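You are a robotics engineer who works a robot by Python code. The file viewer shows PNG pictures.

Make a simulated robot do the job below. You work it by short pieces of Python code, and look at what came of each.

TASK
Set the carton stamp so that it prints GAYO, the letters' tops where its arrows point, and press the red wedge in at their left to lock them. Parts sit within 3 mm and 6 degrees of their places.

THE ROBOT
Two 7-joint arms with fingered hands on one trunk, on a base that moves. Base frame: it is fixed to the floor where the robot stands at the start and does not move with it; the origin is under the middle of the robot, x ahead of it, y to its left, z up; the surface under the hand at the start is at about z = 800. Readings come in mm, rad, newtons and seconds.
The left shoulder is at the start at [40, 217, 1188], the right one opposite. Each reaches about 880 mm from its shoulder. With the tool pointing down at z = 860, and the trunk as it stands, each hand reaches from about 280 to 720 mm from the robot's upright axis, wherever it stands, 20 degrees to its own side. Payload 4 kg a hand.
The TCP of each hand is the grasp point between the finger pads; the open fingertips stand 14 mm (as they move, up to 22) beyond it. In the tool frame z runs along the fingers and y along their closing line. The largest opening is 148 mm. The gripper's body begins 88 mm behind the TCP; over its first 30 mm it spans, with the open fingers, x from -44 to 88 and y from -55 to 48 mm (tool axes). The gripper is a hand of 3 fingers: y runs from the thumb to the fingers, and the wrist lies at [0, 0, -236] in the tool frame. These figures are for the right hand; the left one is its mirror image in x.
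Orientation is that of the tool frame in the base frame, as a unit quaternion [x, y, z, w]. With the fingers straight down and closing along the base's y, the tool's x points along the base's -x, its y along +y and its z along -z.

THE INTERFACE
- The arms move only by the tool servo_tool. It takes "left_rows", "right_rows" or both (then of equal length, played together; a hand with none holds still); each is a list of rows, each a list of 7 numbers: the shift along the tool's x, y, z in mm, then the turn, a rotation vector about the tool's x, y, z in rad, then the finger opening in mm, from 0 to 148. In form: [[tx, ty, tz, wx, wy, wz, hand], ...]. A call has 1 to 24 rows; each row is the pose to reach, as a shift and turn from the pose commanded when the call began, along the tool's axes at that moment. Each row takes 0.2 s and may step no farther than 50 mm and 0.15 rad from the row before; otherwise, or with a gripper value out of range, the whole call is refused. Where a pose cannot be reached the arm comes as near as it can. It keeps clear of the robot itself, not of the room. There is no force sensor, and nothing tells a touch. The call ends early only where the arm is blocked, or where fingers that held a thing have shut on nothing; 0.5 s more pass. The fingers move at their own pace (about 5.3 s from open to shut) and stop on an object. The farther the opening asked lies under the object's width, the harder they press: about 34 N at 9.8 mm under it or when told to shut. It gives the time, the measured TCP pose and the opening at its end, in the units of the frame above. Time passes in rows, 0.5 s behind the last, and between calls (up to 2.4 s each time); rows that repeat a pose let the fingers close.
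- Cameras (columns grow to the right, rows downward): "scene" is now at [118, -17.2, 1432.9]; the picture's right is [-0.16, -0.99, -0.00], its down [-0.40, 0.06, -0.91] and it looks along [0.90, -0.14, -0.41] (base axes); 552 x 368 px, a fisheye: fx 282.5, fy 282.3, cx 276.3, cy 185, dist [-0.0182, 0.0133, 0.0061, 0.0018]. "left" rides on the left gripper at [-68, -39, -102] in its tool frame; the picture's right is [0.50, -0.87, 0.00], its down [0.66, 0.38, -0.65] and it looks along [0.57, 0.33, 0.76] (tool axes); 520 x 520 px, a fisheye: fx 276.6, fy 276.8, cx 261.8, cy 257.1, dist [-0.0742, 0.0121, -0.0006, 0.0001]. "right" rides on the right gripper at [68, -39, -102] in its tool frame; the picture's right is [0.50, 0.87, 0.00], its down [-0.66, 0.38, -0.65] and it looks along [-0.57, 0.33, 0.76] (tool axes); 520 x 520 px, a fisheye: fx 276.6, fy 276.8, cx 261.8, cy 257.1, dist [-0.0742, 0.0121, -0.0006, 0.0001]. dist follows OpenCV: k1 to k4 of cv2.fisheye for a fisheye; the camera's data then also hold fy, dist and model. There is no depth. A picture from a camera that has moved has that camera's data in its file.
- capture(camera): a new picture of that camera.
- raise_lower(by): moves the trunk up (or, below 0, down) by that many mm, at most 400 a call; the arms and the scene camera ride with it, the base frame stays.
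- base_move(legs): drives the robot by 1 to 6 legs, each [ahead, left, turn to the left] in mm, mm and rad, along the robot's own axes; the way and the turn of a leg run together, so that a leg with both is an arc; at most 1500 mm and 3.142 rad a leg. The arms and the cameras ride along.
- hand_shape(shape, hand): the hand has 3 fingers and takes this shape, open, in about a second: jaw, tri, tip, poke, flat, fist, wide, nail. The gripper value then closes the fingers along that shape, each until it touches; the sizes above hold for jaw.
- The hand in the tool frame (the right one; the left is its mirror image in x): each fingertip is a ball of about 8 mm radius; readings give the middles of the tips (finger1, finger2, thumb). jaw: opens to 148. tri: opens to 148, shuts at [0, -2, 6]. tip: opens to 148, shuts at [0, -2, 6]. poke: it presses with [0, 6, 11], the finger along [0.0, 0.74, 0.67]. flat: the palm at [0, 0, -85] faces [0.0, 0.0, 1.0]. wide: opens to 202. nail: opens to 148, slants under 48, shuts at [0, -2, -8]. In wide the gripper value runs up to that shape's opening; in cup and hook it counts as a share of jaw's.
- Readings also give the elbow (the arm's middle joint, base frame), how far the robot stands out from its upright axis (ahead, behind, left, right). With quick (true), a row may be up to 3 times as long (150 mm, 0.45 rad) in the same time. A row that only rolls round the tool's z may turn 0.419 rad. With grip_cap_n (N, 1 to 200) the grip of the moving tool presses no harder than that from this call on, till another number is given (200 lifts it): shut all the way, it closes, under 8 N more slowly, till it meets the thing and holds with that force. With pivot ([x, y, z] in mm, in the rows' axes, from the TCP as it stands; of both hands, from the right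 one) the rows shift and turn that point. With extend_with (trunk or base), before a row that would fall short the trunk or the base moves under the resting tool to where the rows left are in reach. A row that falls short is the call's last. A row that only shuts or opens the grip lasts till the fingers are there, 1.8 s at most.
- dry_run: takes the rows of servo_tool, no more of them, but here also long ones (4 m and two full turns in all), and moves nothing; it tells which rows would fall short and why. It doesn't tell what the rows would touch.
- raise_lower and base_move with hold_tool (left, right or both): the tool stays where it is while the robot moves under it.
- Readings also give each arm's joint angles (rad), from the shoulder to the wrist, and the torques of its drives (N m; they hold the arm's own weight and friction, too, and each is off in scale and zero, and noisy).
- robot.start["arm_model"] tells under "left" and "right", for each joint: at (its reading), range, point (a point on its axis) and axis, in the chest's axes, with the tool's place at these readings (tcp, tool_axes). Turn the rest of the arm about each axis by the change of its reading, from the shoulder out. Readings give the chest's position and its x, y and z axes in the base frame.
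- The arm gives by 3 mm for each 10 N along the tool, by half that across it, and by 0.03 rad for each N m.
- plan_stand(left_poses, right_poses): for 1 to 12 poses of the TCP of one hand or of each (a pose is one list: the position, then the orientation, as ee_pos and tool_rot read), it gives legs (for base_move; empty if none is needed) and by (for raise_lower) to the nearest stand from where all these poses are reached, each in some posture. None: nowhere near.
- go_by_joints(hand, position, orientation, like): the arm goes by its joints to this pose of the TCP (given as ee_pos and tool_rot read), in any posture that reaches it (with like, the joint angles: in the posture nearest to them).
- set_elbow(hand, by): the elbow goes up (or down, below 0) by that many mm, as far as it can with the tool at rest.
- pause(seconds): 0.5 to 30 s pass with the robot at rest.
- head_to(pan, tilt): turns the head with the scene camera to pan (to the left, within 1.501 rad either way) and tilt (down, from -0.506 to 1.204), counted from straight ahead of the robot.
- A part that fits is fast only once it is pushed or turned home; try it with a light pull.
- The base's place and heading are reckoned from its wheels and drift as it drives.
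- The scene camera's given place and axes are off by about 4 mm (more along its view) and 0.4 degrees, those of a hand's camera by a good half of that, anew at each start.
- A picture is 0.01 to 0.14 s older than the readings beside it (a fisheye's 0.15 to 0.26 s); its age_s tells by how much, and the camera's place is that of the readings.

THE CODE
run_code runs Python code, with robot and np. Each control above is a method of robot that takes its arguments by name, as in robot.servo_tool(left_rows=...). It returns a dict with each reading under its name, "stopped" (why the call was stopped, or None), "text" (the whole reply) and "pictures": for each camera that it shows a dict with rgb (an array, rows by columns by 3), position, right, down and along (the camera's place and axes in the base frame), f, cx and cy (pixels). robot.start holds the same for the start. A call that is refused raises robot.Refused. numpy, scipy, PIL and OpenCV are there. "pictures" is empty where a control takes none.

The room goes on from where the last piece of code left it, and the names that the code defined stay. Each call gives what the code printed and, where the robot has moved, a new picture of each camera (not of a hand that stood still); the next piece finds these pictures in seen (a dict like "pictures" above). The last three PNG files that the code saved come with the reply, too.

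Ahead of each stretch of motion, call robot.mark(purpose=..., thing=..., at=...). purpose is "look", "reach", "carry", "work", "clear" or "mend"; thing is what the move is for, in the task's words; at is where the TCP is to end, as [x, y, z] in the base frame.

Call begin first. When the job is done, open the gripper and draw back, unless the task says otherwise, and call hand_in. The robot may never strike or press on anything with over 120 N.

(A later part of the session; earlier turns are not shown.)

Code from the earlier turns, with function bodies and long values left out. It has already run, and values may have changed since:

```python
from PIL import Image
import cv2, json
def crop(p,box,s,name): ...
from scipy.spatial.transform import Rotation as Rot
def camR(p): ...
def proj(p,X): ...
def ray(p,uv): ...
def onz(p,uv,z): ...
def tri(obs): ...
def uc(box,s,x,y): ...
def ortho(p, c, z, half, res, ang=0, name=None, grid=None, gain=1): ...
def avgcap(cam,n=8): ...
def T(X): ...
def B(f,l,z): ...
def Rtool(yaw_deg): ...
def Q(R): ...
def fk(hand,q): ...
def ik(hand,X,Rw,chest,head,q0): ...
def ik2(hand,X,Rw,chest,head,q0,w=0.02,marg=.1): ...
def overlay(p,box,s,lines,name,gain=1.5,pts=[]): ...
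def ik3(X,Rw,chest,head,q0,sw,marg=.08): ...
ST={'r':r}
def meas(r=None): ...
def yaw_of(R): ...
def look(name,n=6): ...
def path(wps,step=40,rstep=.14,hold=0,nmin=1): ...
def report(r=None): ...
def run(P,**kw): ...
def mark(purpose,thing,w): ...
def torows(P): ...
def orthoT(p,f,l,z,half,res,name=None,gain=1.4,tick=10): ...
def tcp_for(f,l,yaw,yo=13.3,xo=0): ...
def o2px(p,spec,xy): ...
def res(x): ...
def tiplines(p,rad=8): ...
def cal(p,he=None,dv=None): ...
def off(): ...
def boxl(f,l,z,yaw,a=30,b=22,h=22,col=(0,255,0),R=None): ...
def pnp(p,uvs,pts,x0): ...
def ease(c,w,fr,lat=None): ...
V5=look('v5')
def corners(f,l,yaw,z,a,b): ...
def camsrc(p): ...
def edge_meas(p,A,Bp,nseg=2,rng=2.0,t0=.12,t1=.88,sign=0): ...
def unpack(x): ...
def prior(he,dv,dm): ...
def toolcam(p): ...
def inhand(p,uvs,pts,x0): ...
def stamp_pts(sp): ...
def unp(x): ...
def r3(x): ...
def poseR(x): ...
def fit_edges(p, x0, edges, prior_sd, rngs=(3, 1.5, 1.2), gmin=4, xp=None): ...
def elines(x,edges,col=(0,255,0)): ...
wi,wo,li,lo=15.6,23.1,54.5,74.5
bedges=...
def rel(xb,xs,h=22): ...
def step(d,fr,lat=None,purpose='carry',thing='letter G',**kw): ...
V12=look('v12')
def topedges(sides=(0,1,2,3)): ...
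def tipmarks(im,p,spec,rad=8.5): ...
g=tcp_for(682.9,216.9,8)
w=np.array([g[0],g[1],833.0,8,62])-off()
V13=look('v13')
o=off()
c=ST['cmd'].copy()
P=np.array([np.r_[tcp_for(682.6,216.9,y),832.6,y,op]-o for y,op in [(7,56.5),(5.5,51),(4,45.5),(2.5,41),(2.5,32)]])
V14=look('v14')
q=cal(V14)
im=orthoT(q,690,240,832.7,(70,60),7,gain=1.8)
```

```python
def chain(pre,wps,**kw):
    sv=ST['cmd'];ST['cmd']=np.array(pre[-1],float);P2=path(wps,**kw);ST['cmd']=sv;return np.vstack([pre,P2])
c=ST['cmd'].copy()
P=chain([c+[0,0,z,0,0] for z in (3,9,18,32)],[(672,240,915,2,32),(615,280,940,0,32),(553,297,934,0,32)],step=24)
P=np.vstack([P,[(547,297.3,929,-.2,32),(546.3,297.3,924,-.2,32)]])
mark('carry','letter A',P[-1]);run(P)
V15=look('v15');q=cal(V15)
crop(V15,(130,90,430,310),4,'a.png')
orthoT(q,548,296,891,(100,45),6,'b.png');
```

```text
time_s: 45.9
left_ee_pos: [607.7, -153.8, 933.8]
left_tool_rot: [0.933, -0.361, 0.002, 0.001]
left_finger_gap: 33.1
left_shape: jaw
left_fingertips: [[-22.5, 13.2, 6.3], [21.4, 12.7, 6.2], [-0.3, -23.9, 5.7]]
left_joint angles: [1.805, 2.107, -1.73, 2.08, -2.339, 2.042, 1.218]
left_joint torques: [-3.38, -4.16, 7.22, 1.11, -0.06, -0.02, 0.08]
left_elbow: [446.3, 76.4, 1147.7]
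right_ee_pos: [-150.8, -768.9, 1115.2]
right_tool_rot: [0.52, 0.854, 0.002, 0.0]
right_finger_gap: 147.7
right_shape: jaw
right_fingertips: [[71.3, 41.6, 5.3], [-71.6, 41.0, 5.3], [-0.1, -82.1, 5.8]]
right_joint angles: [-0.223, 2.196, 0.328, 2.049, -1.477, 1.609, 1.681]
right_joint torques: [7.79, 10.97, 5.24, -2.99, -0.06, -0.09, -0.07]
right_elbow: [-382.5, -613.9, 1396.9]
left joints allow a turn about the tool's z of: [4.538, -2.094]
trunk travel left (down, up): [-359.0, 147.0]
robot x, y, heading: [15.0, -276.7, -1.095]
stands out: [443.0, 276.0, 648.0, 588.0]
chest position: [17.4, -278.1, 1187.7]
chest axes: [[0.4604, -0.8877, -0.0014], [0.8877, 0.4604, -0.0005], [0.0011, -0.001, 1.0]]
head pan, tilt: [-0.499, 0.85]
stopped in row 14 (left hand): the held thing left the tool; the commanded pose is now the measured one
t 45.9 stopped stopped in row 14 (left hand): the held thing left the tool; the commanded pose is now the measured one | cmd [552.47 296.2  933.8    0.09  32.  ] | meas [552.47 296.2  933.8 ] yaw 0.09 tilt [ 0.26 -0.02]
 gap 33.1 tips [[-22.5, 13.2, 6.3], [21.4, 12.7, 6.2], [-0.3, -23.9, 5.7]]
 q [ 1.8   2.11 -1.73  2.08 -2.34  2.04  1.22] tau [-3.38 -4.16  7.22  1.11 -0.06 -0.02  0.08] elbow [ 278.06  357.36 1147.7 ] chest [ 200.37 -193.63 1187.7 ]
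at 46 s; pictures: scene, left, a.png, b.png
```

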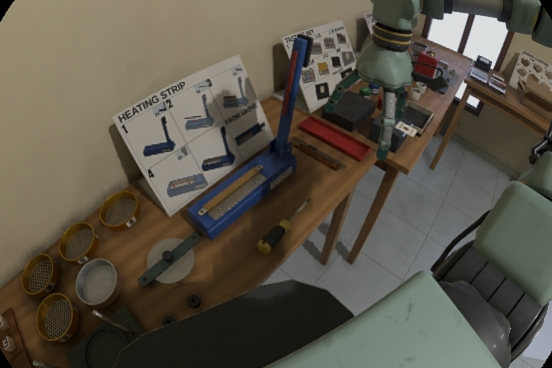

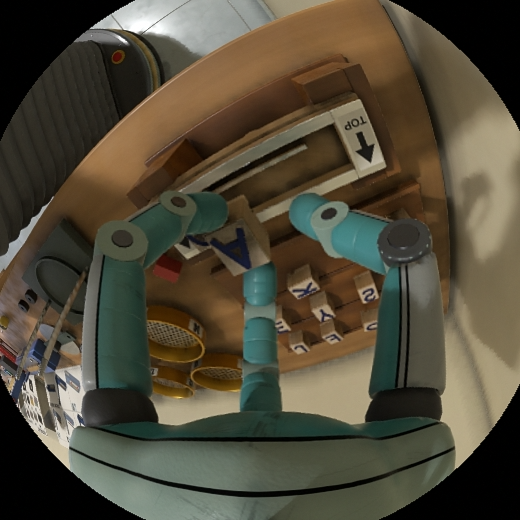

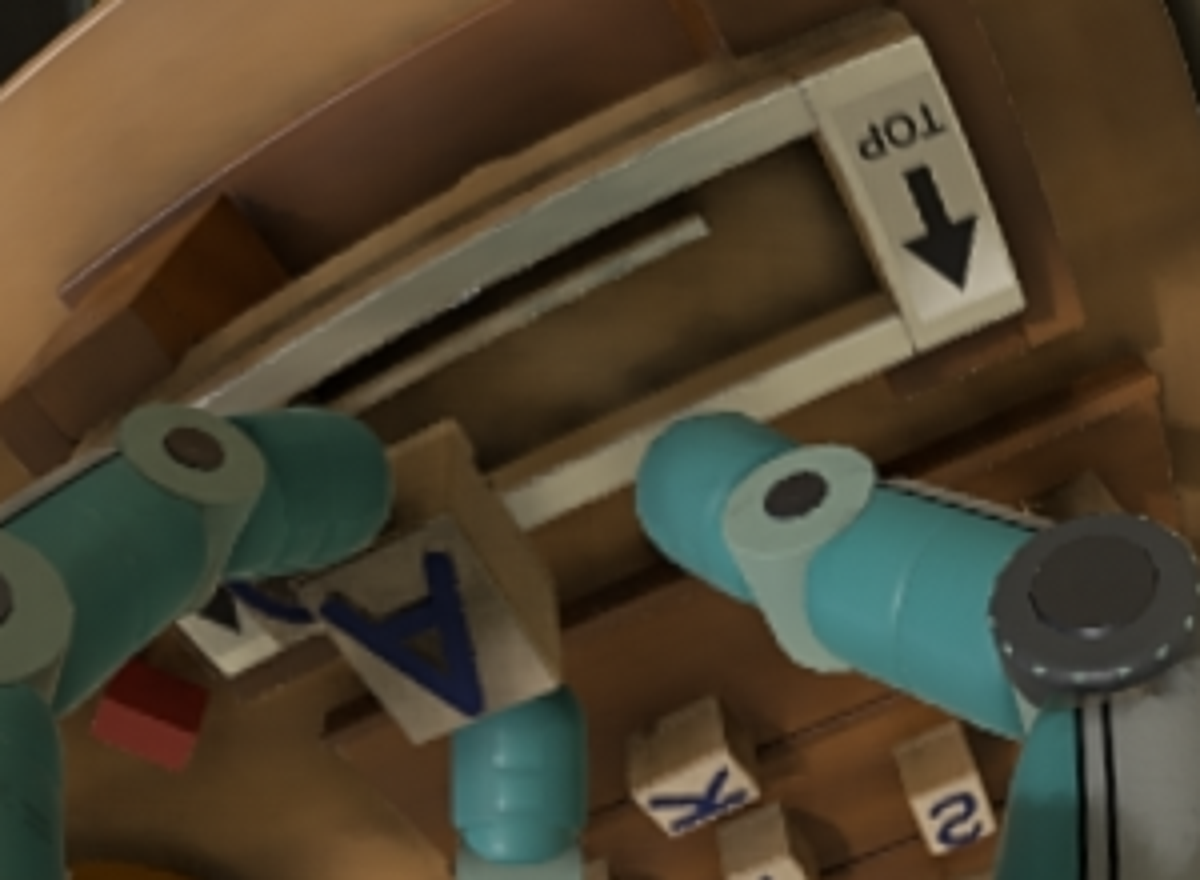

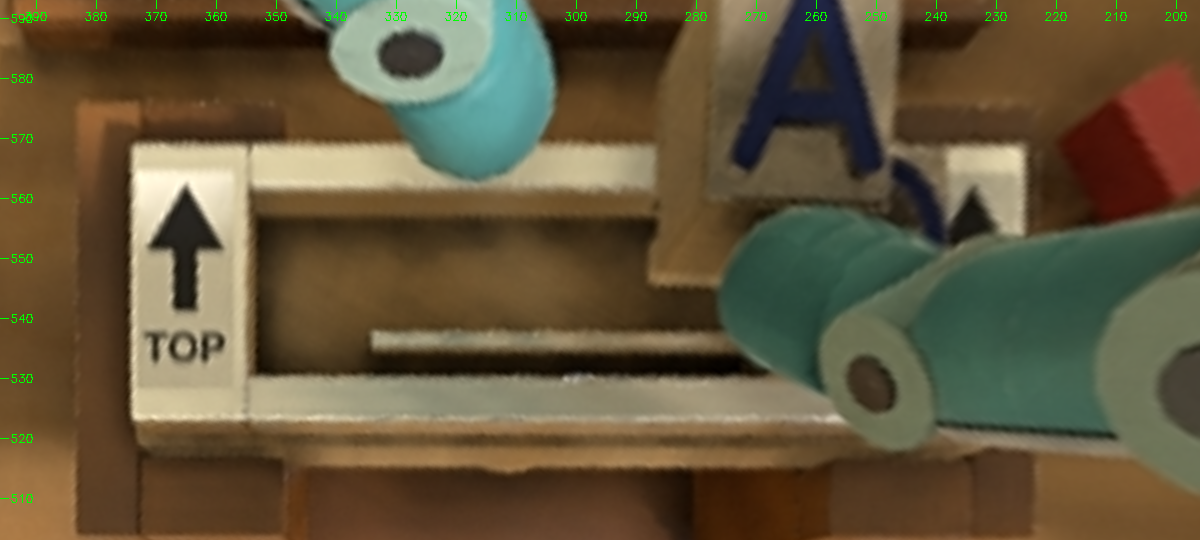

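```python
b2=(130,90);bv=.25
PT0=np.array([(15-bv,-11+bv,bv),(15-bv,11-bv,bv),(-15+bv,11-bv,bv),(-15+bv,-11+bv,bv),(-15+bv,-11+bv,22-bv),(15-bv,-11+bv,22-bv)],float)
uvs=[uc(b2,4,*a) for a in [(561,686),(417,744),(296,591),(449,513),(453,418),(551,578)]]
xb,e=pnp(q,uvs,PT0,[552,283,934,0,0,0]);print('corners',xb,e)
FLc,FRc,NRc,NLc,NLb,FLb=PT0;NRb=np.array([-15+bv,11-bv,22-bv])
bed0=[(FLc,FRc,.05,.35,1),(FLc,FRc,.7,.95,1),(FRc,NRc,.05,.7,3),(NRc,NLc,.3,.92,2),(NLc,FLc,.1,.9,3),(NLb,NRb,.05,.42,2),(NLb,FLb,.45,.95,3),(FLc,FLb,.1,.9,2)]
sed0=[((wo,-lo,0),(wo,lo,0),.02,.25,3),((wo,-lo,0),(wo,lo,0),.47,.56,1),((wi,-li,0),(wi,li,0),.02,.28,3),((wi,-li,0),(wi,li,0),.44,.58,2),((-wi,-li,0),(-wi,li,0),.02,.75,6),((-wo,-lo,0),(-wo,lo,0),.02,.7,6),((wo,-lo,0),(-wo,-lo,0),.05,.95,3),((wo,lo,0),(-wo,lo,0),.03,.2,1),((wo,-lo,0),(wo,lo,0),.92,.99,1)]
xb,n,e=fit_edges(q,xb,bed0,[2,2,2,2,2,2],(1.5,1.2));print('block',xb,n,e,'in hand',q['Rt'].T@(B(*xb[:3])-q['ee']))
xs,n,e=fit_edges(q,[546,299.8,891,-.2,0,0],sed0,[2,2,2,1,.2,.2],(2,1.5,1.2));print('stamp',xs,n,e)
overlay(q,(160,90,400,290),5,elines(xb,bed0)+elines(xs,sed0,(255,0,0)),'a.png');rel(xb,xs);
```

```text
corners [552.47 283.43 932.85  -3.61  -1.91   2.63] 1.0529845500669808
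block [551.61 283.94 934.45  -3.16  -1.45   3.52] 16 0.1945646542681894 in hand [-0.87 12.26 -0.65]
stamp [545.86 299.64 890.98  -0.14  -0.01   0.02] 26 0.10362196599409974
in stamp axes (head,right,down): top [  5.77  15.69 -43.46] bottom [  4.43  16.25 -21.51] yaw -3.03 roll -1.44 pitch 3.50
at 46 s; pictures: a.png
```

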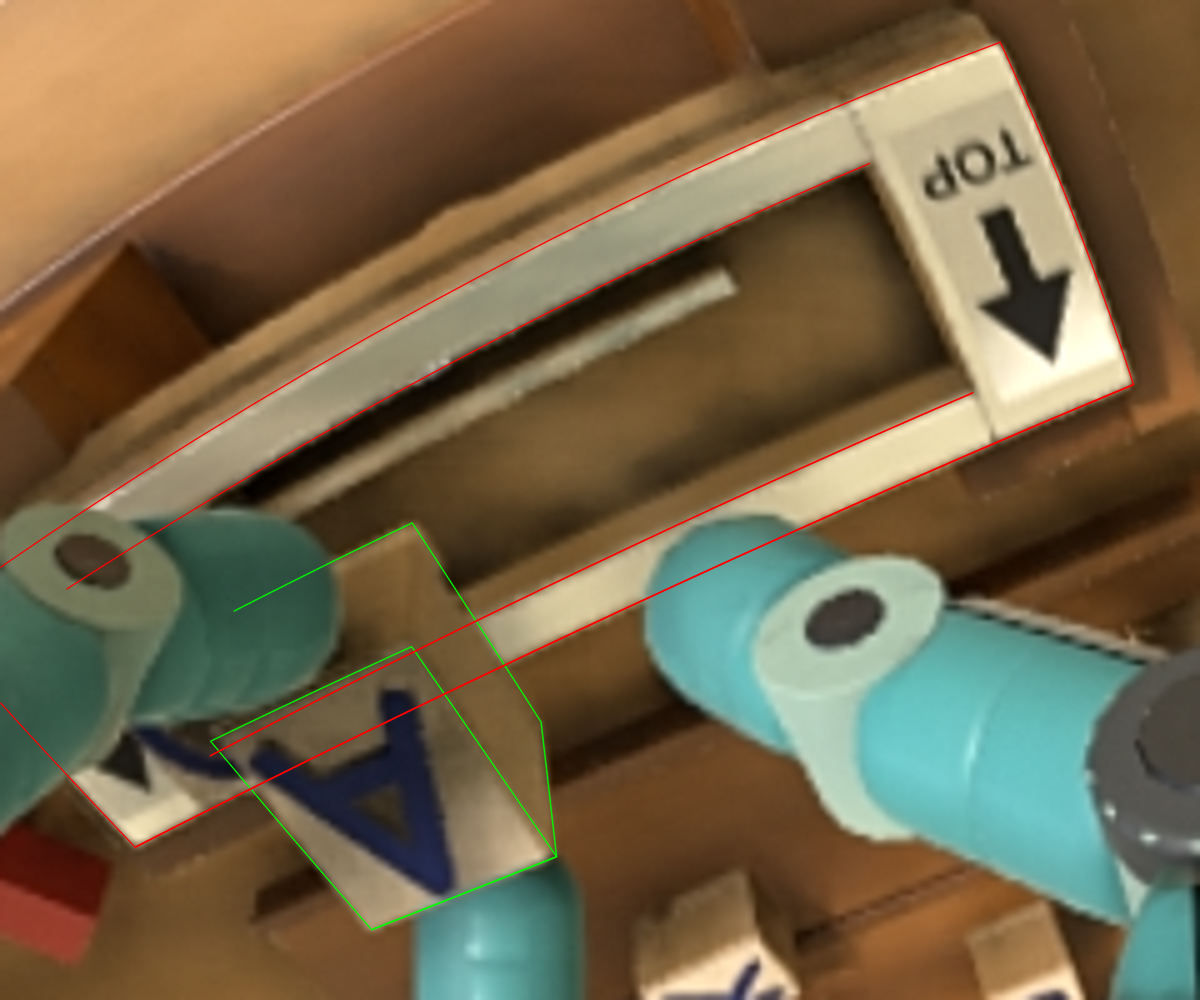

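```python
def bed(a=14.75,b=10.75,h=21.5,full=False):
    FL,FR,NR,NL=[np.array(v,float) for v in [(a,-b,0),(a,b,0),(-a,b,0),(-a,-b,0)]];D=np.array([0,0,h])
    if full: return [(FL,FR,.05,.35,1),(FL,FR,.7,.95,1),(FR,NR,.05,.8,3),(NR,NL,.1,.92,3),(NL,FL,.1,.9,3),(NL+D,NR+D,.05,.9,3),(NL+D,FL+D,.45,.95,3),(FL,FL+D,.1,.9,2),(NR,NR+D,.1,.9,2)]
    return [(FL,FR,.05,.35,1),(FL,FR,.7,.95,1),(FR,NR,.05,.7,3),(NR,NL,.3,.92,2),(NL,FL,.1,.9,3),(NL+D,NR+D,.05,.42,2),(NL+D,FL+D,.45,.95,3),(FL,FL+D,.1,.9,2)]
q13=cal(V13);q12=cal(V12)
for h in (21.5,22.5,23.5):
    print(h,'V13',fit_edges(q13,[682.4,217,832.4,-4.3,0,0],bed(h=h,full=True),[2,2,2,2,3,3],(1.5,1.2),gmin=1.5),'V15',fit_edges(q,xb,bed(h=h),[2,2,2,2,3,3],(1.5,1.2),xp=[552,283.5,933.5,-3,0,0]))
x13=fit_edges(q13,[682.4,217,832.4,-4.3,0,0],bed(h=22.5,full=True),[2,2,2,2,.1,.1],(1.5,1.2),gmin=1.5)[0];print(x13)
a=overlay(q13,(195,190,280,285),7,elines(x13,bed(h=22.5,full=True)),None,2.5);b=overlay(q,(195,190,280,285),7,[],None,2)
Image.fromarray(np.hstack([a,b])).save('a.png')
for h in (21.5,22.5,23.5):
    be=[(np.array(e[0])*[14.75/15,10.75/11,h/22],np.array(e[1])*[14.75/15,10.75/11,h/22])+e[2:] for e in bedges]
    print(h,'G on tray V5',fit_edges(cal(V5),[674.3,306.9,832.6,-150.5,0,0],be,[2,2,2,2,3,3],(3,1.5,1.2),gmin=1.5))
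```

```text
21.5 V13 (array([681.78, 216.97, 833.52,  -4.21,   1.13,   1.78]), 17, np.float64(0.40477204557635305)) V15 (array([551.58, 283.95, 934.21,  -3.1 ,  -1.5 ,   3.54]), 16, np.float64(0.1984395089504821))
22.5 V13 (array([682.12, 216.75, 833.07,  -4.22,   0.88,   1.42]), 18, np.float64(0.46852667762807304)) V15 (array([552.27, 283.47, 933.2 ,  -3.07,  -1.9 ,   2.62]), 16, np.float64(0.1747288516413446))
23.5 V13 (array([682.62, 216.52, 832.42,  -3.9 ,   0.29,   0.76]), 18, np.float64(0.3111669687139249)) V15 (array([552.83, 283.09, 932.38,  -2.92,  -2.34,   1.77]), 16, np.float64(0.23400010708860178))
[681.98 217.12 833.33  -5.06   0.03   0.11]
21.5 G on tray V5 (array([ 675.1 ,  306.18,  835.23, -150.4 ,   -1.74,   -1.41]), 18, np.float64(0.18341442804839378))
22.5 G on tray V5 (array([ 674.99,  306.31,  835.05, -150.77,   -0.74,   -1.3 ]), 18, np.float64(0.1827937296889463))
23.5 G on tray V5 (array([ 674.93,  306.42,  834.95, -150.92,    0.16,   -0.88]), 18, np.float64(0.28707570941588084))
at 46 s; pictures: a.png
```

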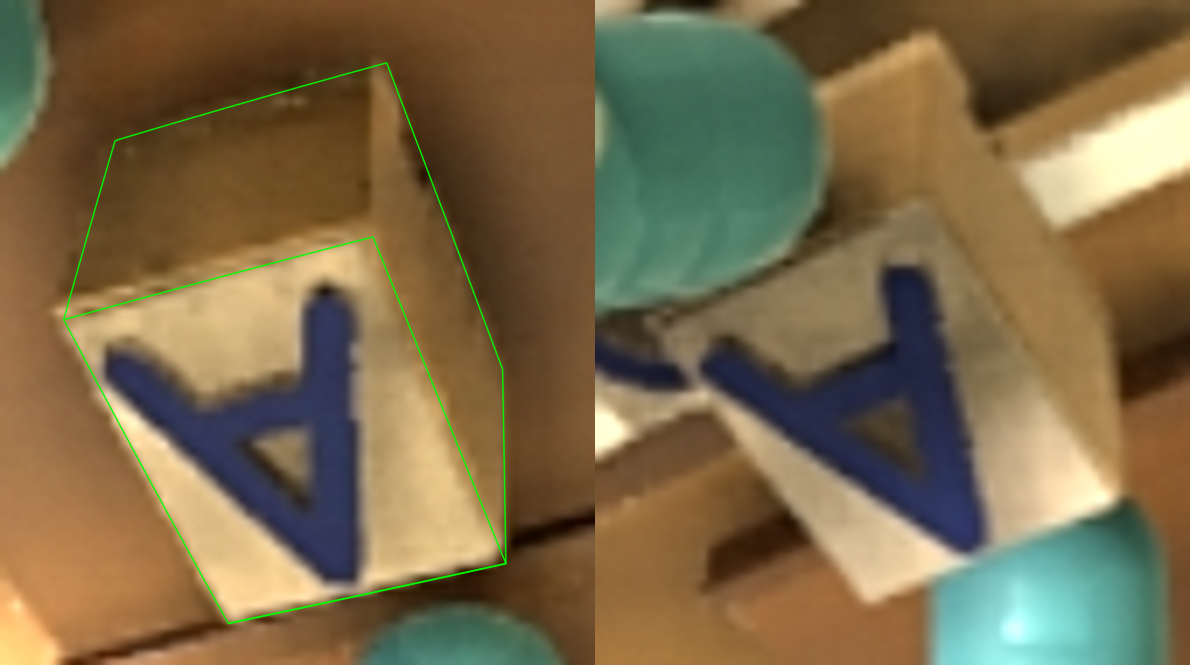

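```python
BED=bed(h=22.2)
xb,n,e=fit_edges(q,xb,BED,[2,2,2,2,3,3],(1.5,1.2));rel(xb,xs)
def delta(xb,xs,q,head,right,down,dyaw=None):
    Rs=poseR(xs);bot=B(*xb[:3])+poseR(xb)[:,2]*22;tgt=B(*xs[:3])+Rs@np.array([head,right,down])
    dyaw=xs[3]-xb[3] if dyaw is None else dyaw
    new=tgt-Rot.from_euler('z',dyaw,degrees=True).apply(bot-q['ee']);return np.r_[T(new-q['ee']),dyaw,0]
def carry_est(xb,q0,q1):
    dR=q1['Rt']@q0['Rt'].T;x=np.array(xb);x[:3]=T(q1['ee']+dR@(B(*xb[:3])-q0['ee']));x[3]+=np.degrees(Rot.from_matrix(dR).as_rotvec()[2]);return x
def fingermask(p):
    im=np.asarray(p['rgb'],float);m=((im[...,1]>im[...,0]*1.18+2)&(im[...,2]>im[...,0]*1.0)).astype(np.uint8);return cv2.dilate(m,np.ones((7,7),np.uint8))
def vis_edges(p,x,edges,extra=None,seglen=9):
    m=fingermask(p)
    if extra is not None: m=m|extra
    R=poseR(x);c=B(*x[:3]);out=[]
    for A,Bp in edges:
        A=np.array(A,float);Bp=np.array(Bp,float);n=max(1,int(np.linalg.norm(Bp-A)/seglen));ts=np.linspace(.02,.98,n+1)
        for k in range(n):
            U=np.round(proj(p,c+(A+(Bp-A)*np.linspace(ts[k],ts[k+1],8)[:,None])@R.T)).astype(int)
            if U.min()>6 and U.max()<513 and np.hypot(U[:,0]-260,U[:,1]-258).max()<275 and not m[U[:,1],U[:,0]].any(): out.append((A,Bp,ts[k],ts[k+1],1))
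    return out
def boxmask(p,x,a=15,b=11,h=22,m=None):
    m=np.zeros((520,520),np.uint8) if m is None else m
    X=np.array([(i*(a+1.5),j*(b+1.5),k) for i in (1,-1) for j in (1,-1) for k in (-2,h+1)]);U=proj(p,B(*x[:3])+X@poseR(x).T)
    cv2.fillConvexPoly(m,cv2.convexHull(U.astype(np.int32)),1);return m
SALL=[((wo,-lo,0),(wo,lo,0)),((-wo,-lo,0),(-wo,lo,0)),((wi,-li,0),(wi,li,0)),((-wi,-li,0),(-wi,li,0)),((wo,-lo,0),(-wo,-lo,0)),((wo,lo,0),(-wo,lo,0))]
def measure(name,nset,edges=None,box=(160,90,400,290),hb=(15,11,22)):
    global q,xb,xs
    q0=q;V=look(name);q=cal(V);edges=edges or BED
    x0=carry_est(xb,q0,q);xb,n,e=fit_edges(q,x0,edges,[2,2,2,2,3,3],(3,1.5,1.2),gmin=2.5);print('block',xb,n,round(e,2),'in hand',q['Rt'].T@(B(*xb[:3])-q['ee']))
    m=boxmask(q,xb,*hb)
    if nset: m=boxmask(q,xs+np.array([0,-li+11*nset+1,13,0,0,0]),15,11*nset+1,13,m)
    for cx_,cy_ in [(178,202),(329,214)]: cv2.circle(m,(cx_,cy_),25,1,-1)
    se=vis_edges(q,xs,SALL,m);xs,n,e=fit_edges(q,xs,se,[2,2,2,1,.3,.3],(4,2,1.2),xp=[546.5,300.3,891,-.2,0,0]);print('stamp',xs,n,round(e,2))
    sl=[(np.array(e[0])+(np.array(e[1])-e[0])*e[2],np.array(e[0])+(np.array(e[1])-e[0])*e[3]) for e in se]
    overlay(q,box,5,elines(xb,edges)+elines(xs,sl,(255,0,0)),'a.png');rel(xb,xs)
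d=delta(xb,xs,q,-0.5,17.5,-3.2);print(d)
step(d,[.2,.45,.68,.86,1],.45,thing='letter A')
measure('v16',1)
```

```text
in stamp axes (head,right,down): top [  6.16  15.97 -42.62] bottom [  5.03  16.65 -20.66] yaw -3.00 roll -1.76 pitch 2.95
[ -6.24  -0.77 -17.46   3.     0.  ]
t 47.7 stopped None | cmd [546.23 295.43 916.34   3.09  32.  ] | meas [545.84 295.3  915.8 ] yaw 2.99 tilt [-0.06 -0.15]
 gap 32.6 tips [[-21.9, 11.7, 6.4], [20.5, 12.1, 5.8], [-0.3, -23.9, 5.7]]
 q [ 1.83  2.13 -1.79  2.09 -2.35  2.    1.29] tau [-2.99 -4.35  6.68  0.97 -0.03 -0.11  0.14] elbow [ 270.69  355.78 1137.3 ] chest [ 200.66 -193.64 1187.7 ]
block [545.69 283.82 915.85  -2.45   0.32   1.52] 17 0.4 in hand [-0.76 11.46 -0.02]
stamp [546.42 299.53 890.52  -0.23  -0.09   0.09] 25 0.15
in stamp axes (head,right,down): top [ -0.71  15.75 -25.31] bottom [-1.25 15.6  -3.32] yaw -2.21 roll 0.41 pitch 1.42
at 48 s; pictures: scene, left, a.png
```

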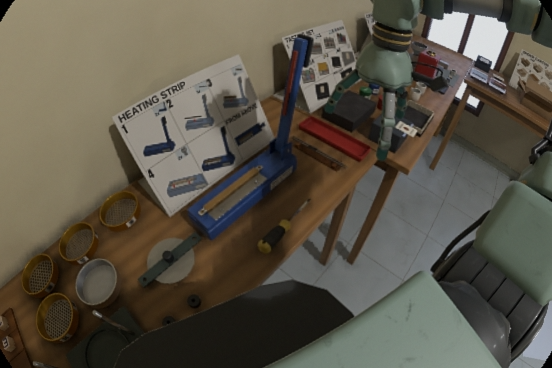

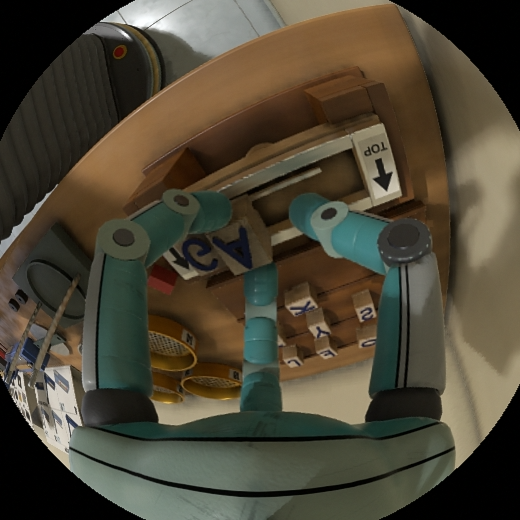

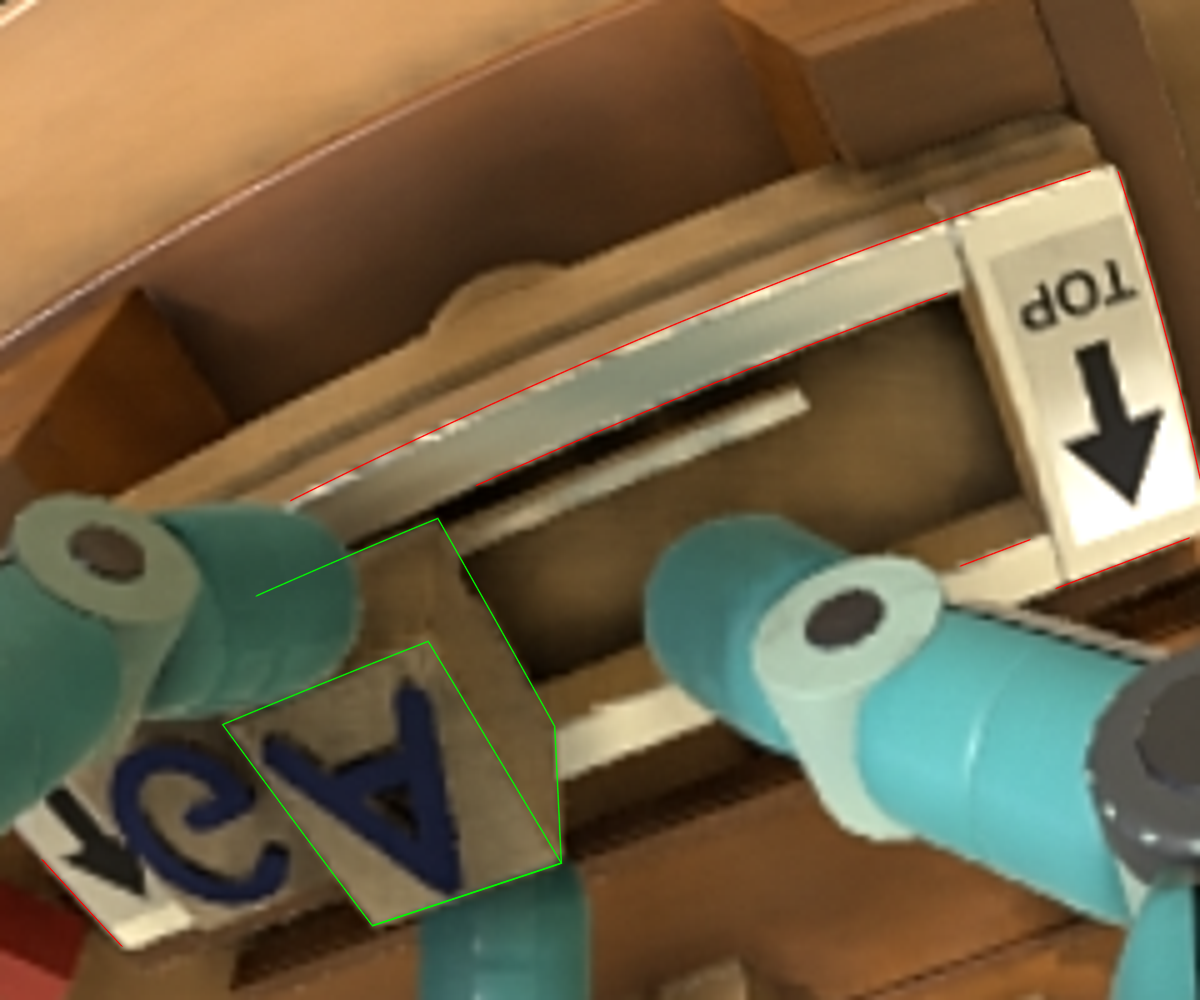

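```python
def zoom(p,box,s,lines=[],name=None,lo_=None,hi_=None):
    p2=dict(p);sub=p['rgb'][box[1]:box[3],box[0]:box[2]];lo_=np.percentile(sub,3) if lo_ is None else lo_;hi_=np.percentile(sub,92) if hi_ is None else hi_
    p2['rgb']=(p['rgb']-lo_)/(hi_-lo_)*230;return overlay(p2,box,s,lines,name,1)
Vx=look('v16b',12);qx=cal(Vx)
Image.fromarray(np.hstack([zoom(qx,(175,180,285,290),6),zoom(qx,(175,180,285,290),6,elines(xb,BED)+elines(xs,SALL,(255,0,0)))])).save('a.png')
R=poseR(xb);c=B(*xb[:3])
for A,Bp,t0,t1,ns in BED: print(A,Bp,[(round(e[4],1),round(e[3],1)) for e in edge_meas(qx,c+R@A,c+R@Bp,ns,2.5,t0,t1)])
```

```text
[ 14.75 -10.75   0.  ] [14.75 10.75  0.  ] [(np.float64(0.1), np.float64(35.8))]
[ 14.75 -10.75   0.  ] [14.75 10.75  0.  ] [(np.float64(-0.6), np.float64(52.0))]
[14.75 10.75  0.  ] [-14.75  10.75   0.  ] [(np.float64(0.0), np.float64(48.3)), (np.float64(0.1), np.float64(24.7)), (np.float64(0.2), np.float64(14.5))]
[-14.75  10.75   0.  ] [-14.75 -10.75   0.  ] [(np.float64(-0.4), np.float64(18.1)), (np.float64(0.4), np.float64(13.8))]
[-14.75 -10.75   0.  ] [ 14.75 -10.75   0.  ] [(np.float64(-0.2), np.float64(10.7)), (np.float64(0.5), np.float64(6.7)), (np.float64(1.0), np.float64(9.2))]
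[-14.75 -10.75  22.2 ] [-14.75  10.75  22.2 ] [(np.float64(0.1), np.float64(38.8))]
[-14.75 -10.75  22.2 ] [ 14.75 -10.75  22.2 ] [(np.float64(0.0), np.float64(25.4)), (np.float64(0.0), np.float64(31.1)), (np.float64(0.1), np.float64(9.6))]
[ 14.75 -10.75   0.  ] [ 14.75 -10.75  22.2 ] [(np.float64(0.8), np.float64(32.6)), (np.float64(-0.1), np.float64(35.8))]
at 48 s; pictures: a.png
```

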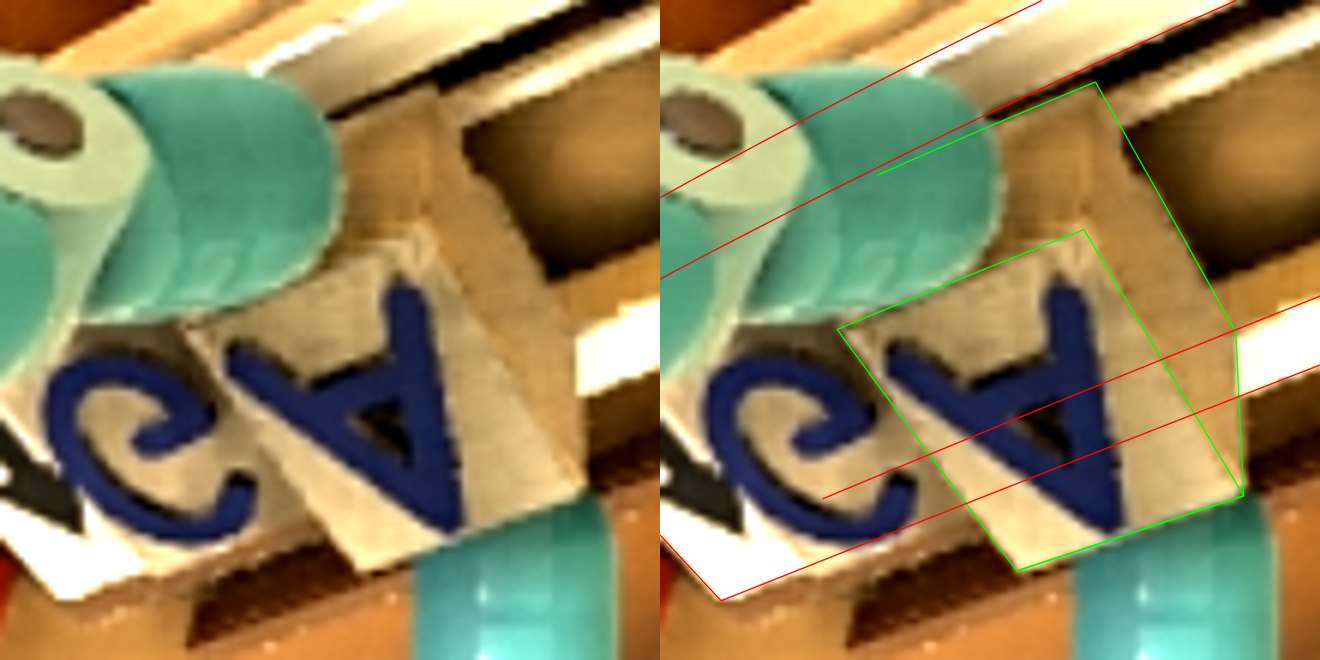

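```python
d=delta(xb,xs,q,0.0,16.5,3.0,2.0);print(d)
step(d,[.12,.3,.55,.8,1],.12,thing='letter A')
measure('v17',1)
Image.fromarray(np.hstack([zoom(q,(175,180,285,290),6),zoom(q,(175,180,285,290),6,elines(xb,BED)+elines(xs,SALL,(255,0,0)))])).save('b.png')
```

```text
[ 0.84 -0.9  -6.32  2.    0.  ]
t 49.3 stopped None | cmd [547.07 294.53 910.03   5.09  32.  ] | meas [547.62 295.43 911.1 ] yaw 4.95 tilt [-0.1  -0.05]
 gap 32.2 tips [[-21.5, 11.5, 6.1], [20.8, 11.4, 5.6], [-0.3, -23.9, 5.7]]
 q [ 1.84  2.13 -1.82  2.09 -2.35  1.99  1.33] tau [-3.31 -4.74  6.47  0.58 -0.29 -0.48  0.12] elbow [ 272.48  356.06 1132.4 ] chest [ 200.14 -193.98 1187.7 ]
block [547.14 284.27 911.57   1.57  -1.34  -2.08] 16 0.23 in hand [-1.44 11.08 -0.46]
stamp [547.63 300.48 891.04  -0.2    0.02   0.02] 25 0.15
in stamp axes (head,right,down): top [ -0.44  16.21 -20.53] bottom [ 0.37 16.73  1.45] yaw 1.77 roll -1.36 pitch -2.11
at 49 s; pictures: scene, left, a.png, b.png
```

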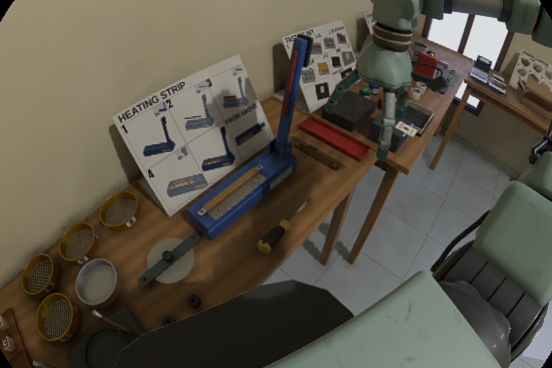

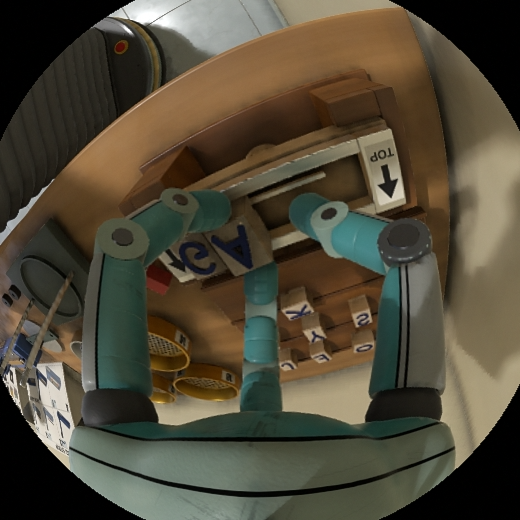

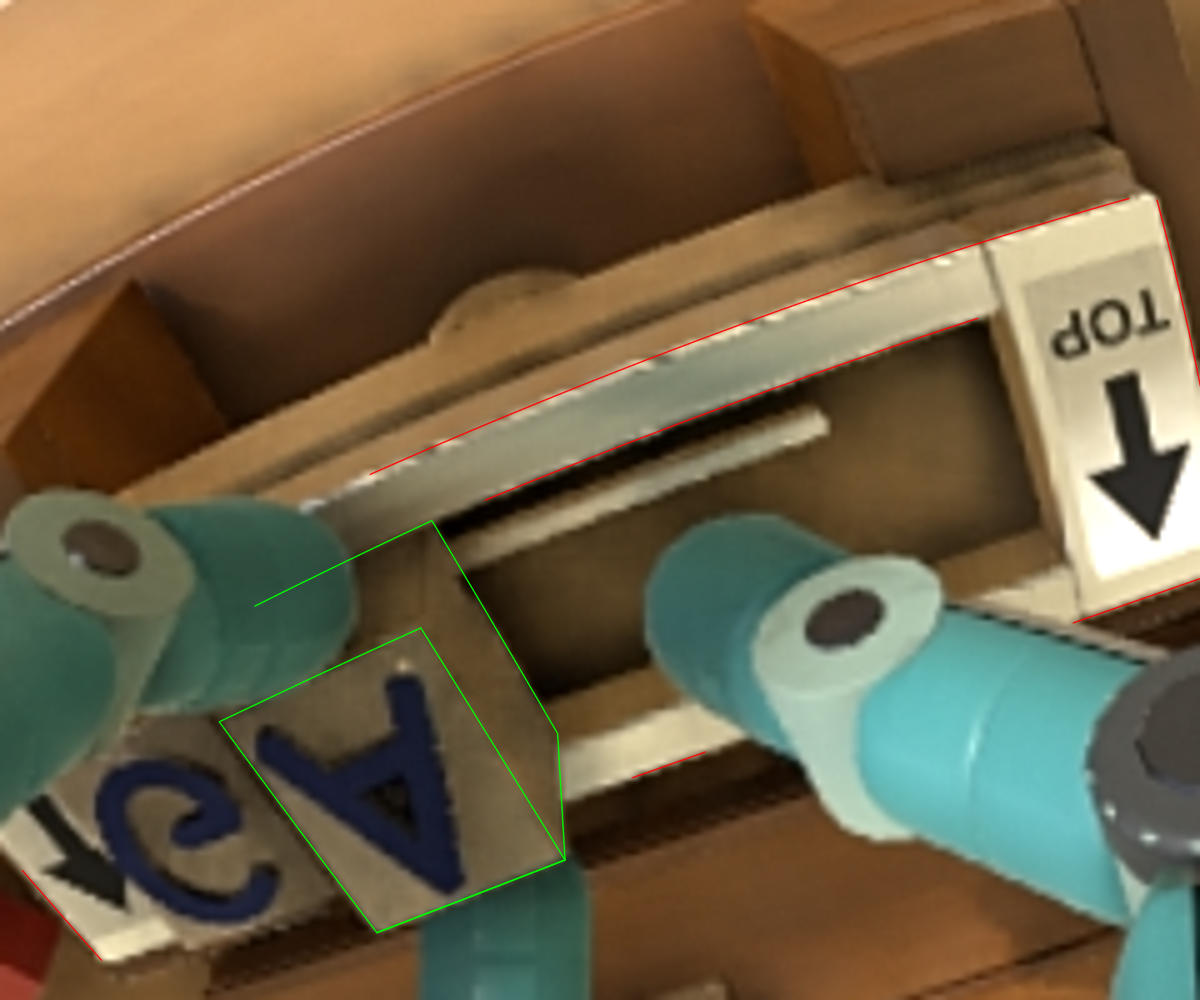

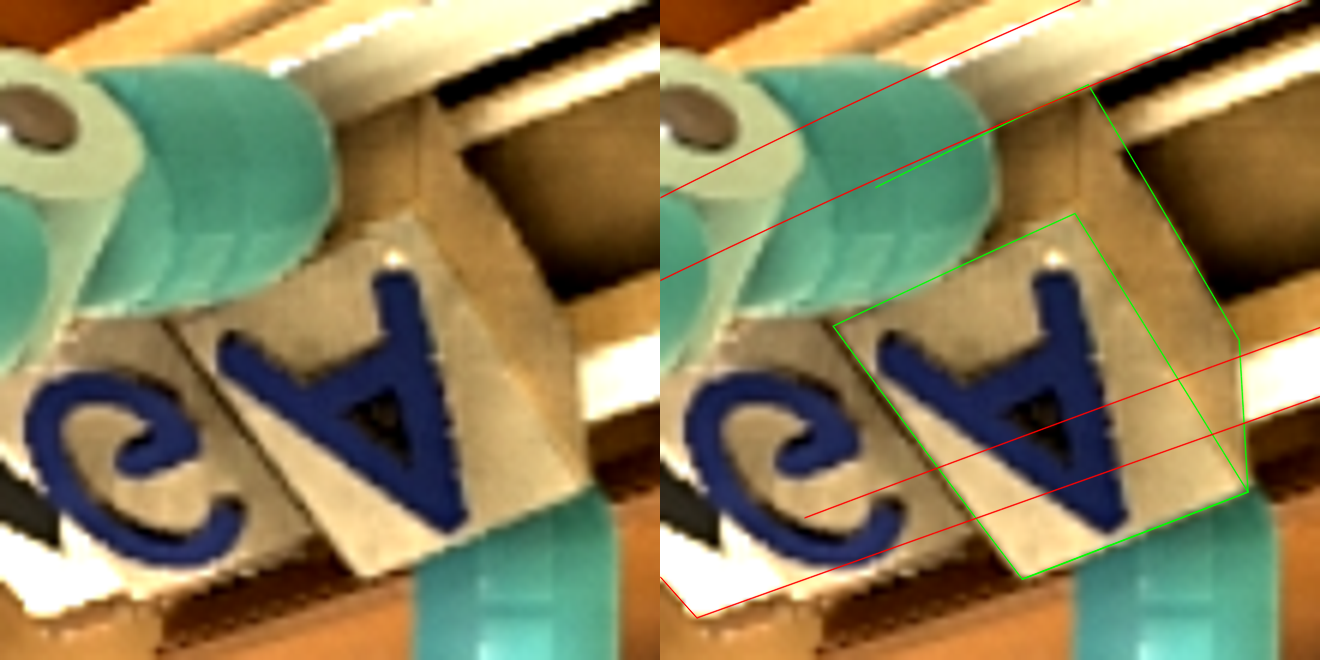

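```python
d=delta(xb,xs,q,-0.6,17.2,3.2,-1.8);print(d)
step(d,[.1,.5,1],.1,thing='letter A')
BEDin=[e for i,e in enumerate(BED) if i!=5]
measure('v18',1,BEDin)
Image.fromarray(np.hstack([zoom(q,(175,180,285,290),6),zoom(q,(175,180,285,290),6,elines(xb,BED)+elines(xs,SALL,(255,0,0)))])).save('a.png')
```

```text
[-0.61 -0.46 -1.75 -1.8   0.  ]
t 50.3 stopped None | cmd [546.46 294.07 908.28   3.29  32.  ] | meas [546.4  295.13 908.6 ] yaw 3.14 tilt [-0.11 -0.04]
 gap 31.8 tips [[-20.3, 11.9, 5.1], [22.3, 13.1, 6.8], [-0.3, -23.9, 5.7]]
 q [ 1.83  2.13 -1.83  2.09 -2.35  1.97  1.31] tau [-3.41 -4.57  6.88  1.43 -0.12 -0.3   0.13] elbow [ 271.95  356.93 1134.3 ] chest [ 200.37 -193.63 1187.7 ]
block [546.23 284.28 909.42   1.21  -1.81  -4.27] 14 0.34 in hand [-0.77 10.83 -0.81]
stamp [547.29 300.63 891.4   -0.3    0.07  -0.08] 24 0.12
in stamp axes (head,right,down): top [ -0.96  16.33 -18.04] bottom [ 0.65 17.05  3.89] yaw 1.51 roll -1.88 pitch -4.18
at 50 s; pictures: scene, a.png
```

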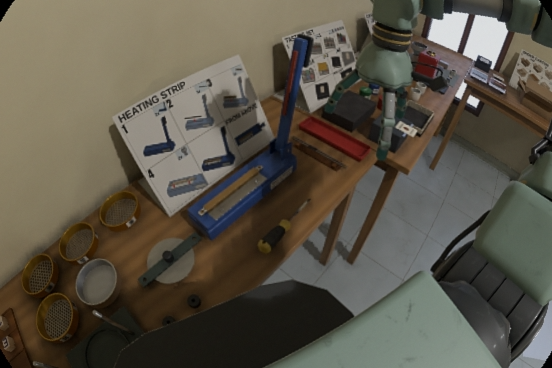

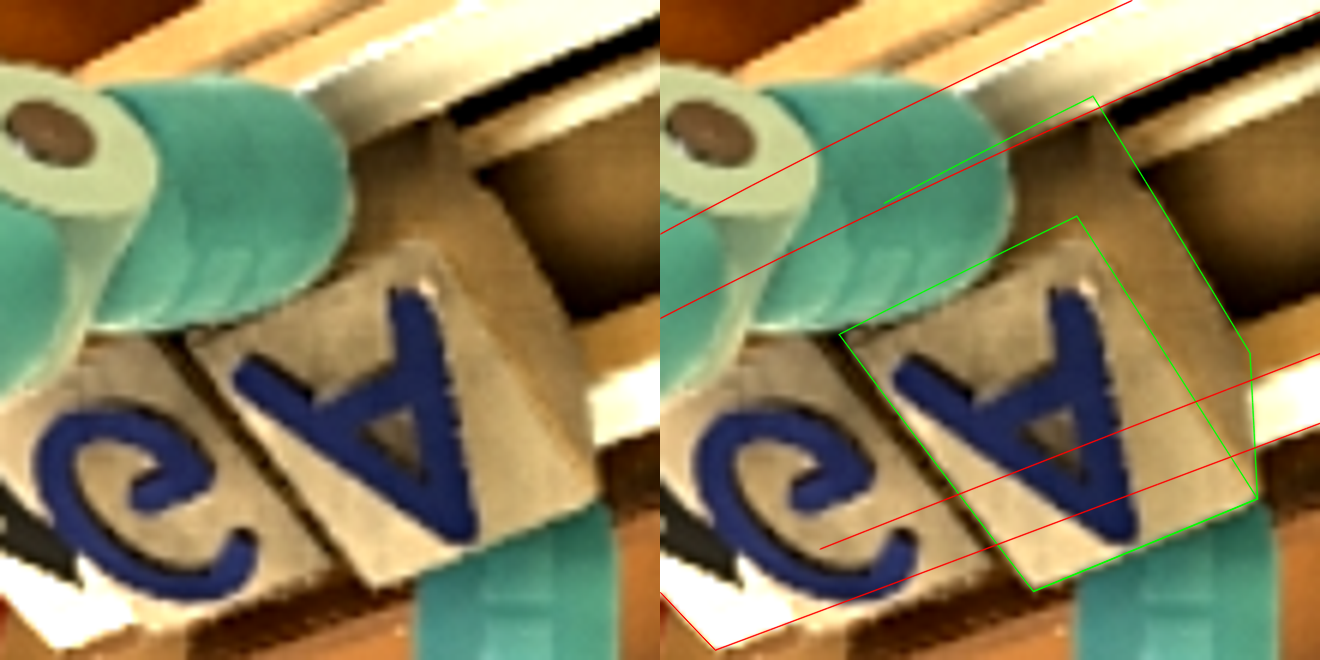

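```python
uvs=[uc((175,180),6,*a) for a in [(599,497),(372,590),(190,348),(415,243)]]
xb,e=pnp(q,uvs,np.array([(14.75,-10.75,0),(14.75,10.75,0),(-14.75,10.75,0),(-14.75,-10.75,0)]),xb);print(xb,e);rel(xb,xs)
c=ST['cmd'].copy()
P=np.array([c+[0,-1,-1.6,0,0],c+[0,-3,-2,0,0],c+[0,-4.5,-2,0,0],c+[0,-5.5,-2,0,0]])
mark('carry','letter A',P[-1]);run(P)
BEDin=[e for i,e in enumerate(BED) if i not in (3,5)]+[BED[3][:2]+(.6,.95,1)]
xb[4:]=0
measure('v19',1,BEDin)
Image.fromarray(np.hstack([zoom(q,(175,180,285,290),6),zoom(q,(175,180,285,290),6,elines(xb,BED)+elines(xs,SALL,(255,0,0)))])).save('a.png')
```

```text
[549.04 282.78 906.78   1.21  -0.71  -0.96] 0.8711597356730465
in stamp axes (head,right,down): top [  1.86  17.82 -15.4 ] bottom [ 2.2  18.12  6.59] yaw 1.52 roll -0.78 pitch -0.88
t 51.5 stopped None | cmd [546.46 288.57 906.28   3.29  32.  ] | meas [545.27 288.95 905.6 ] yaw 3.14 tilt [-0.11 -0.04]
 gap 32.5 tips [[-21.0, 11.9, 6.0], [21.4, 12.8, 5.8], [-0.3, -23.9, 5.7]]
 q [ 1.84  2.13 -1.84  2.11 -2.35  1.97  1.33] tau [-2.55 -5.54  6.56  1.6   0.16 -0.1   0.21] elbow [ 271.72  358.07 1134.8 ] chest [ 200.59 -193.43 1187.7 ]
block [546.06 277.94 906.81  -0.36   1.12  -1.49] 13 0.32 in hand [ 0.18 11.04 -1.2 ]
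stamp [546.68 299.3  890.51  -0.26  -0.1   -0.07] 29 0.15
in stamp axes (head,right,down): top [ -0.5   21.39 -16.26] bottom [ 0.04 20.92  5.72] yaw -0.09 roll 1.22 pitch -1.41
at 52 s; pictures: scene, left, a.png
```

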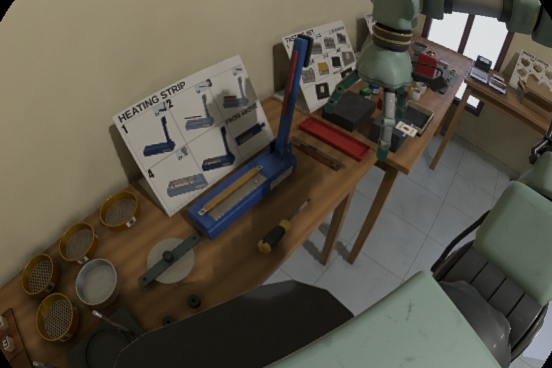

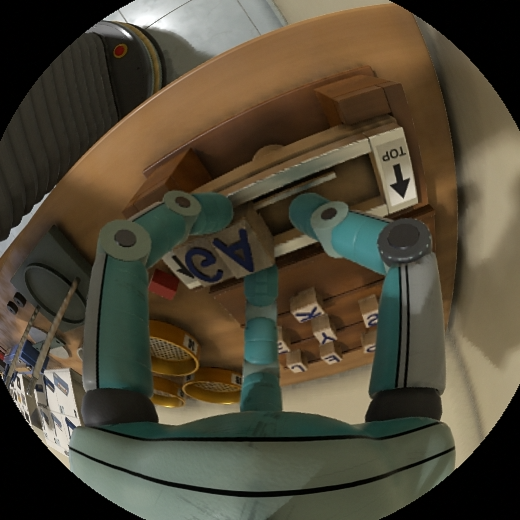

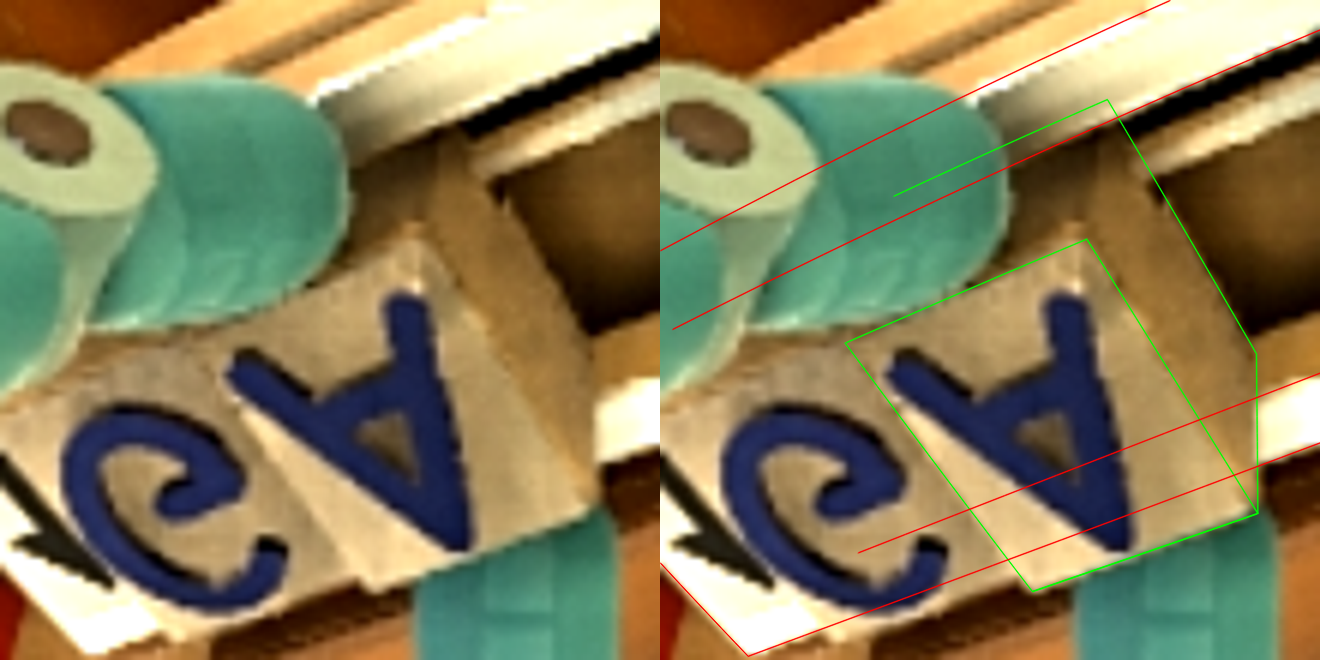

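```python
c=ST['cmd'].copy()
P=np.array([c+[0,0,0,0,20],c+[0,0,4,0,20],c+[0,0,10,0,20],c+[0,0,18,0,20],c+[0,0,28,0,20]])
mark('clear','letter A',P[-1]);run(P)
V20=look('v20');crop(V20,(140,90,400,290),4,'b.png')
g=tcp_for(756.9,268.9,1.3,yo=0.5)
w=np.array([g[0],g[1],858,1.3,52])-np.array([.5,0,.3,0,0])
P=path([(570,287,945,3,52),(680,275,925,2,52),(748,270,885,1.3,52),w],step=30)
P=np.vstack([P[:-1],(P[-2]*.35+P[-1]*.65),P[-1]])
mark('reach','letter Y',P[-1]);run(P)
V21=look('v21');q=cal(V21)
sp_=(755,275,832.7,75,65,7);im=orthoT(q,755,275,832.7,(75,65),7,gain=1.6);Image.fromarray(tipmarks(im,q,sp_)).save('a.png')
```

```text
t 53.6 stopped None | cmd [546.46 288.57 934.28   3.29  52.  ] | meas [546.98 289.16 934.8 ] yaw 3.14 tilt [-0.11 -0.04]
 gap 52.8 tips [[-30.6, 17.4, 5.3], [28.8, 16.7, 6.0], [0.0, -33.9, 7.0]]
 q [ 1.81  2.12 -1.73  2.12 -2.34  2.06  1.29] tau [-3.66 -3.76  6.89  1.    0.02  0.    0.13] elbow [ 272.03  358.77 1145.4 ] chest [ 200.69 -192.94 1186.8 ]
t 56.2 stopped None | cmd [756.39 269.4  857.7    1.3   52.  ] | meas [757.38 269.48 856.7 ] yaw 1.29 tilt [-0.36 -0.02]
 gap 52.8 tips [[-30.6, 17.4, 5.3], [28.8, 16.7, 6.0], [0.0, -33.9, 7.0]]
 q [ 1.7   1.48 -2.04  1.42 -1.93  1.47  1.44] tau [ 6.25 -3.43  6.65 -0.36  0.   -0.15  0.19] elbow [ 493.08  314.96 1185.3 ] chest [ 202.47 -194.29 1188.1 ]
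at 56 s; pictures: scene, left, b.png, a.png
```

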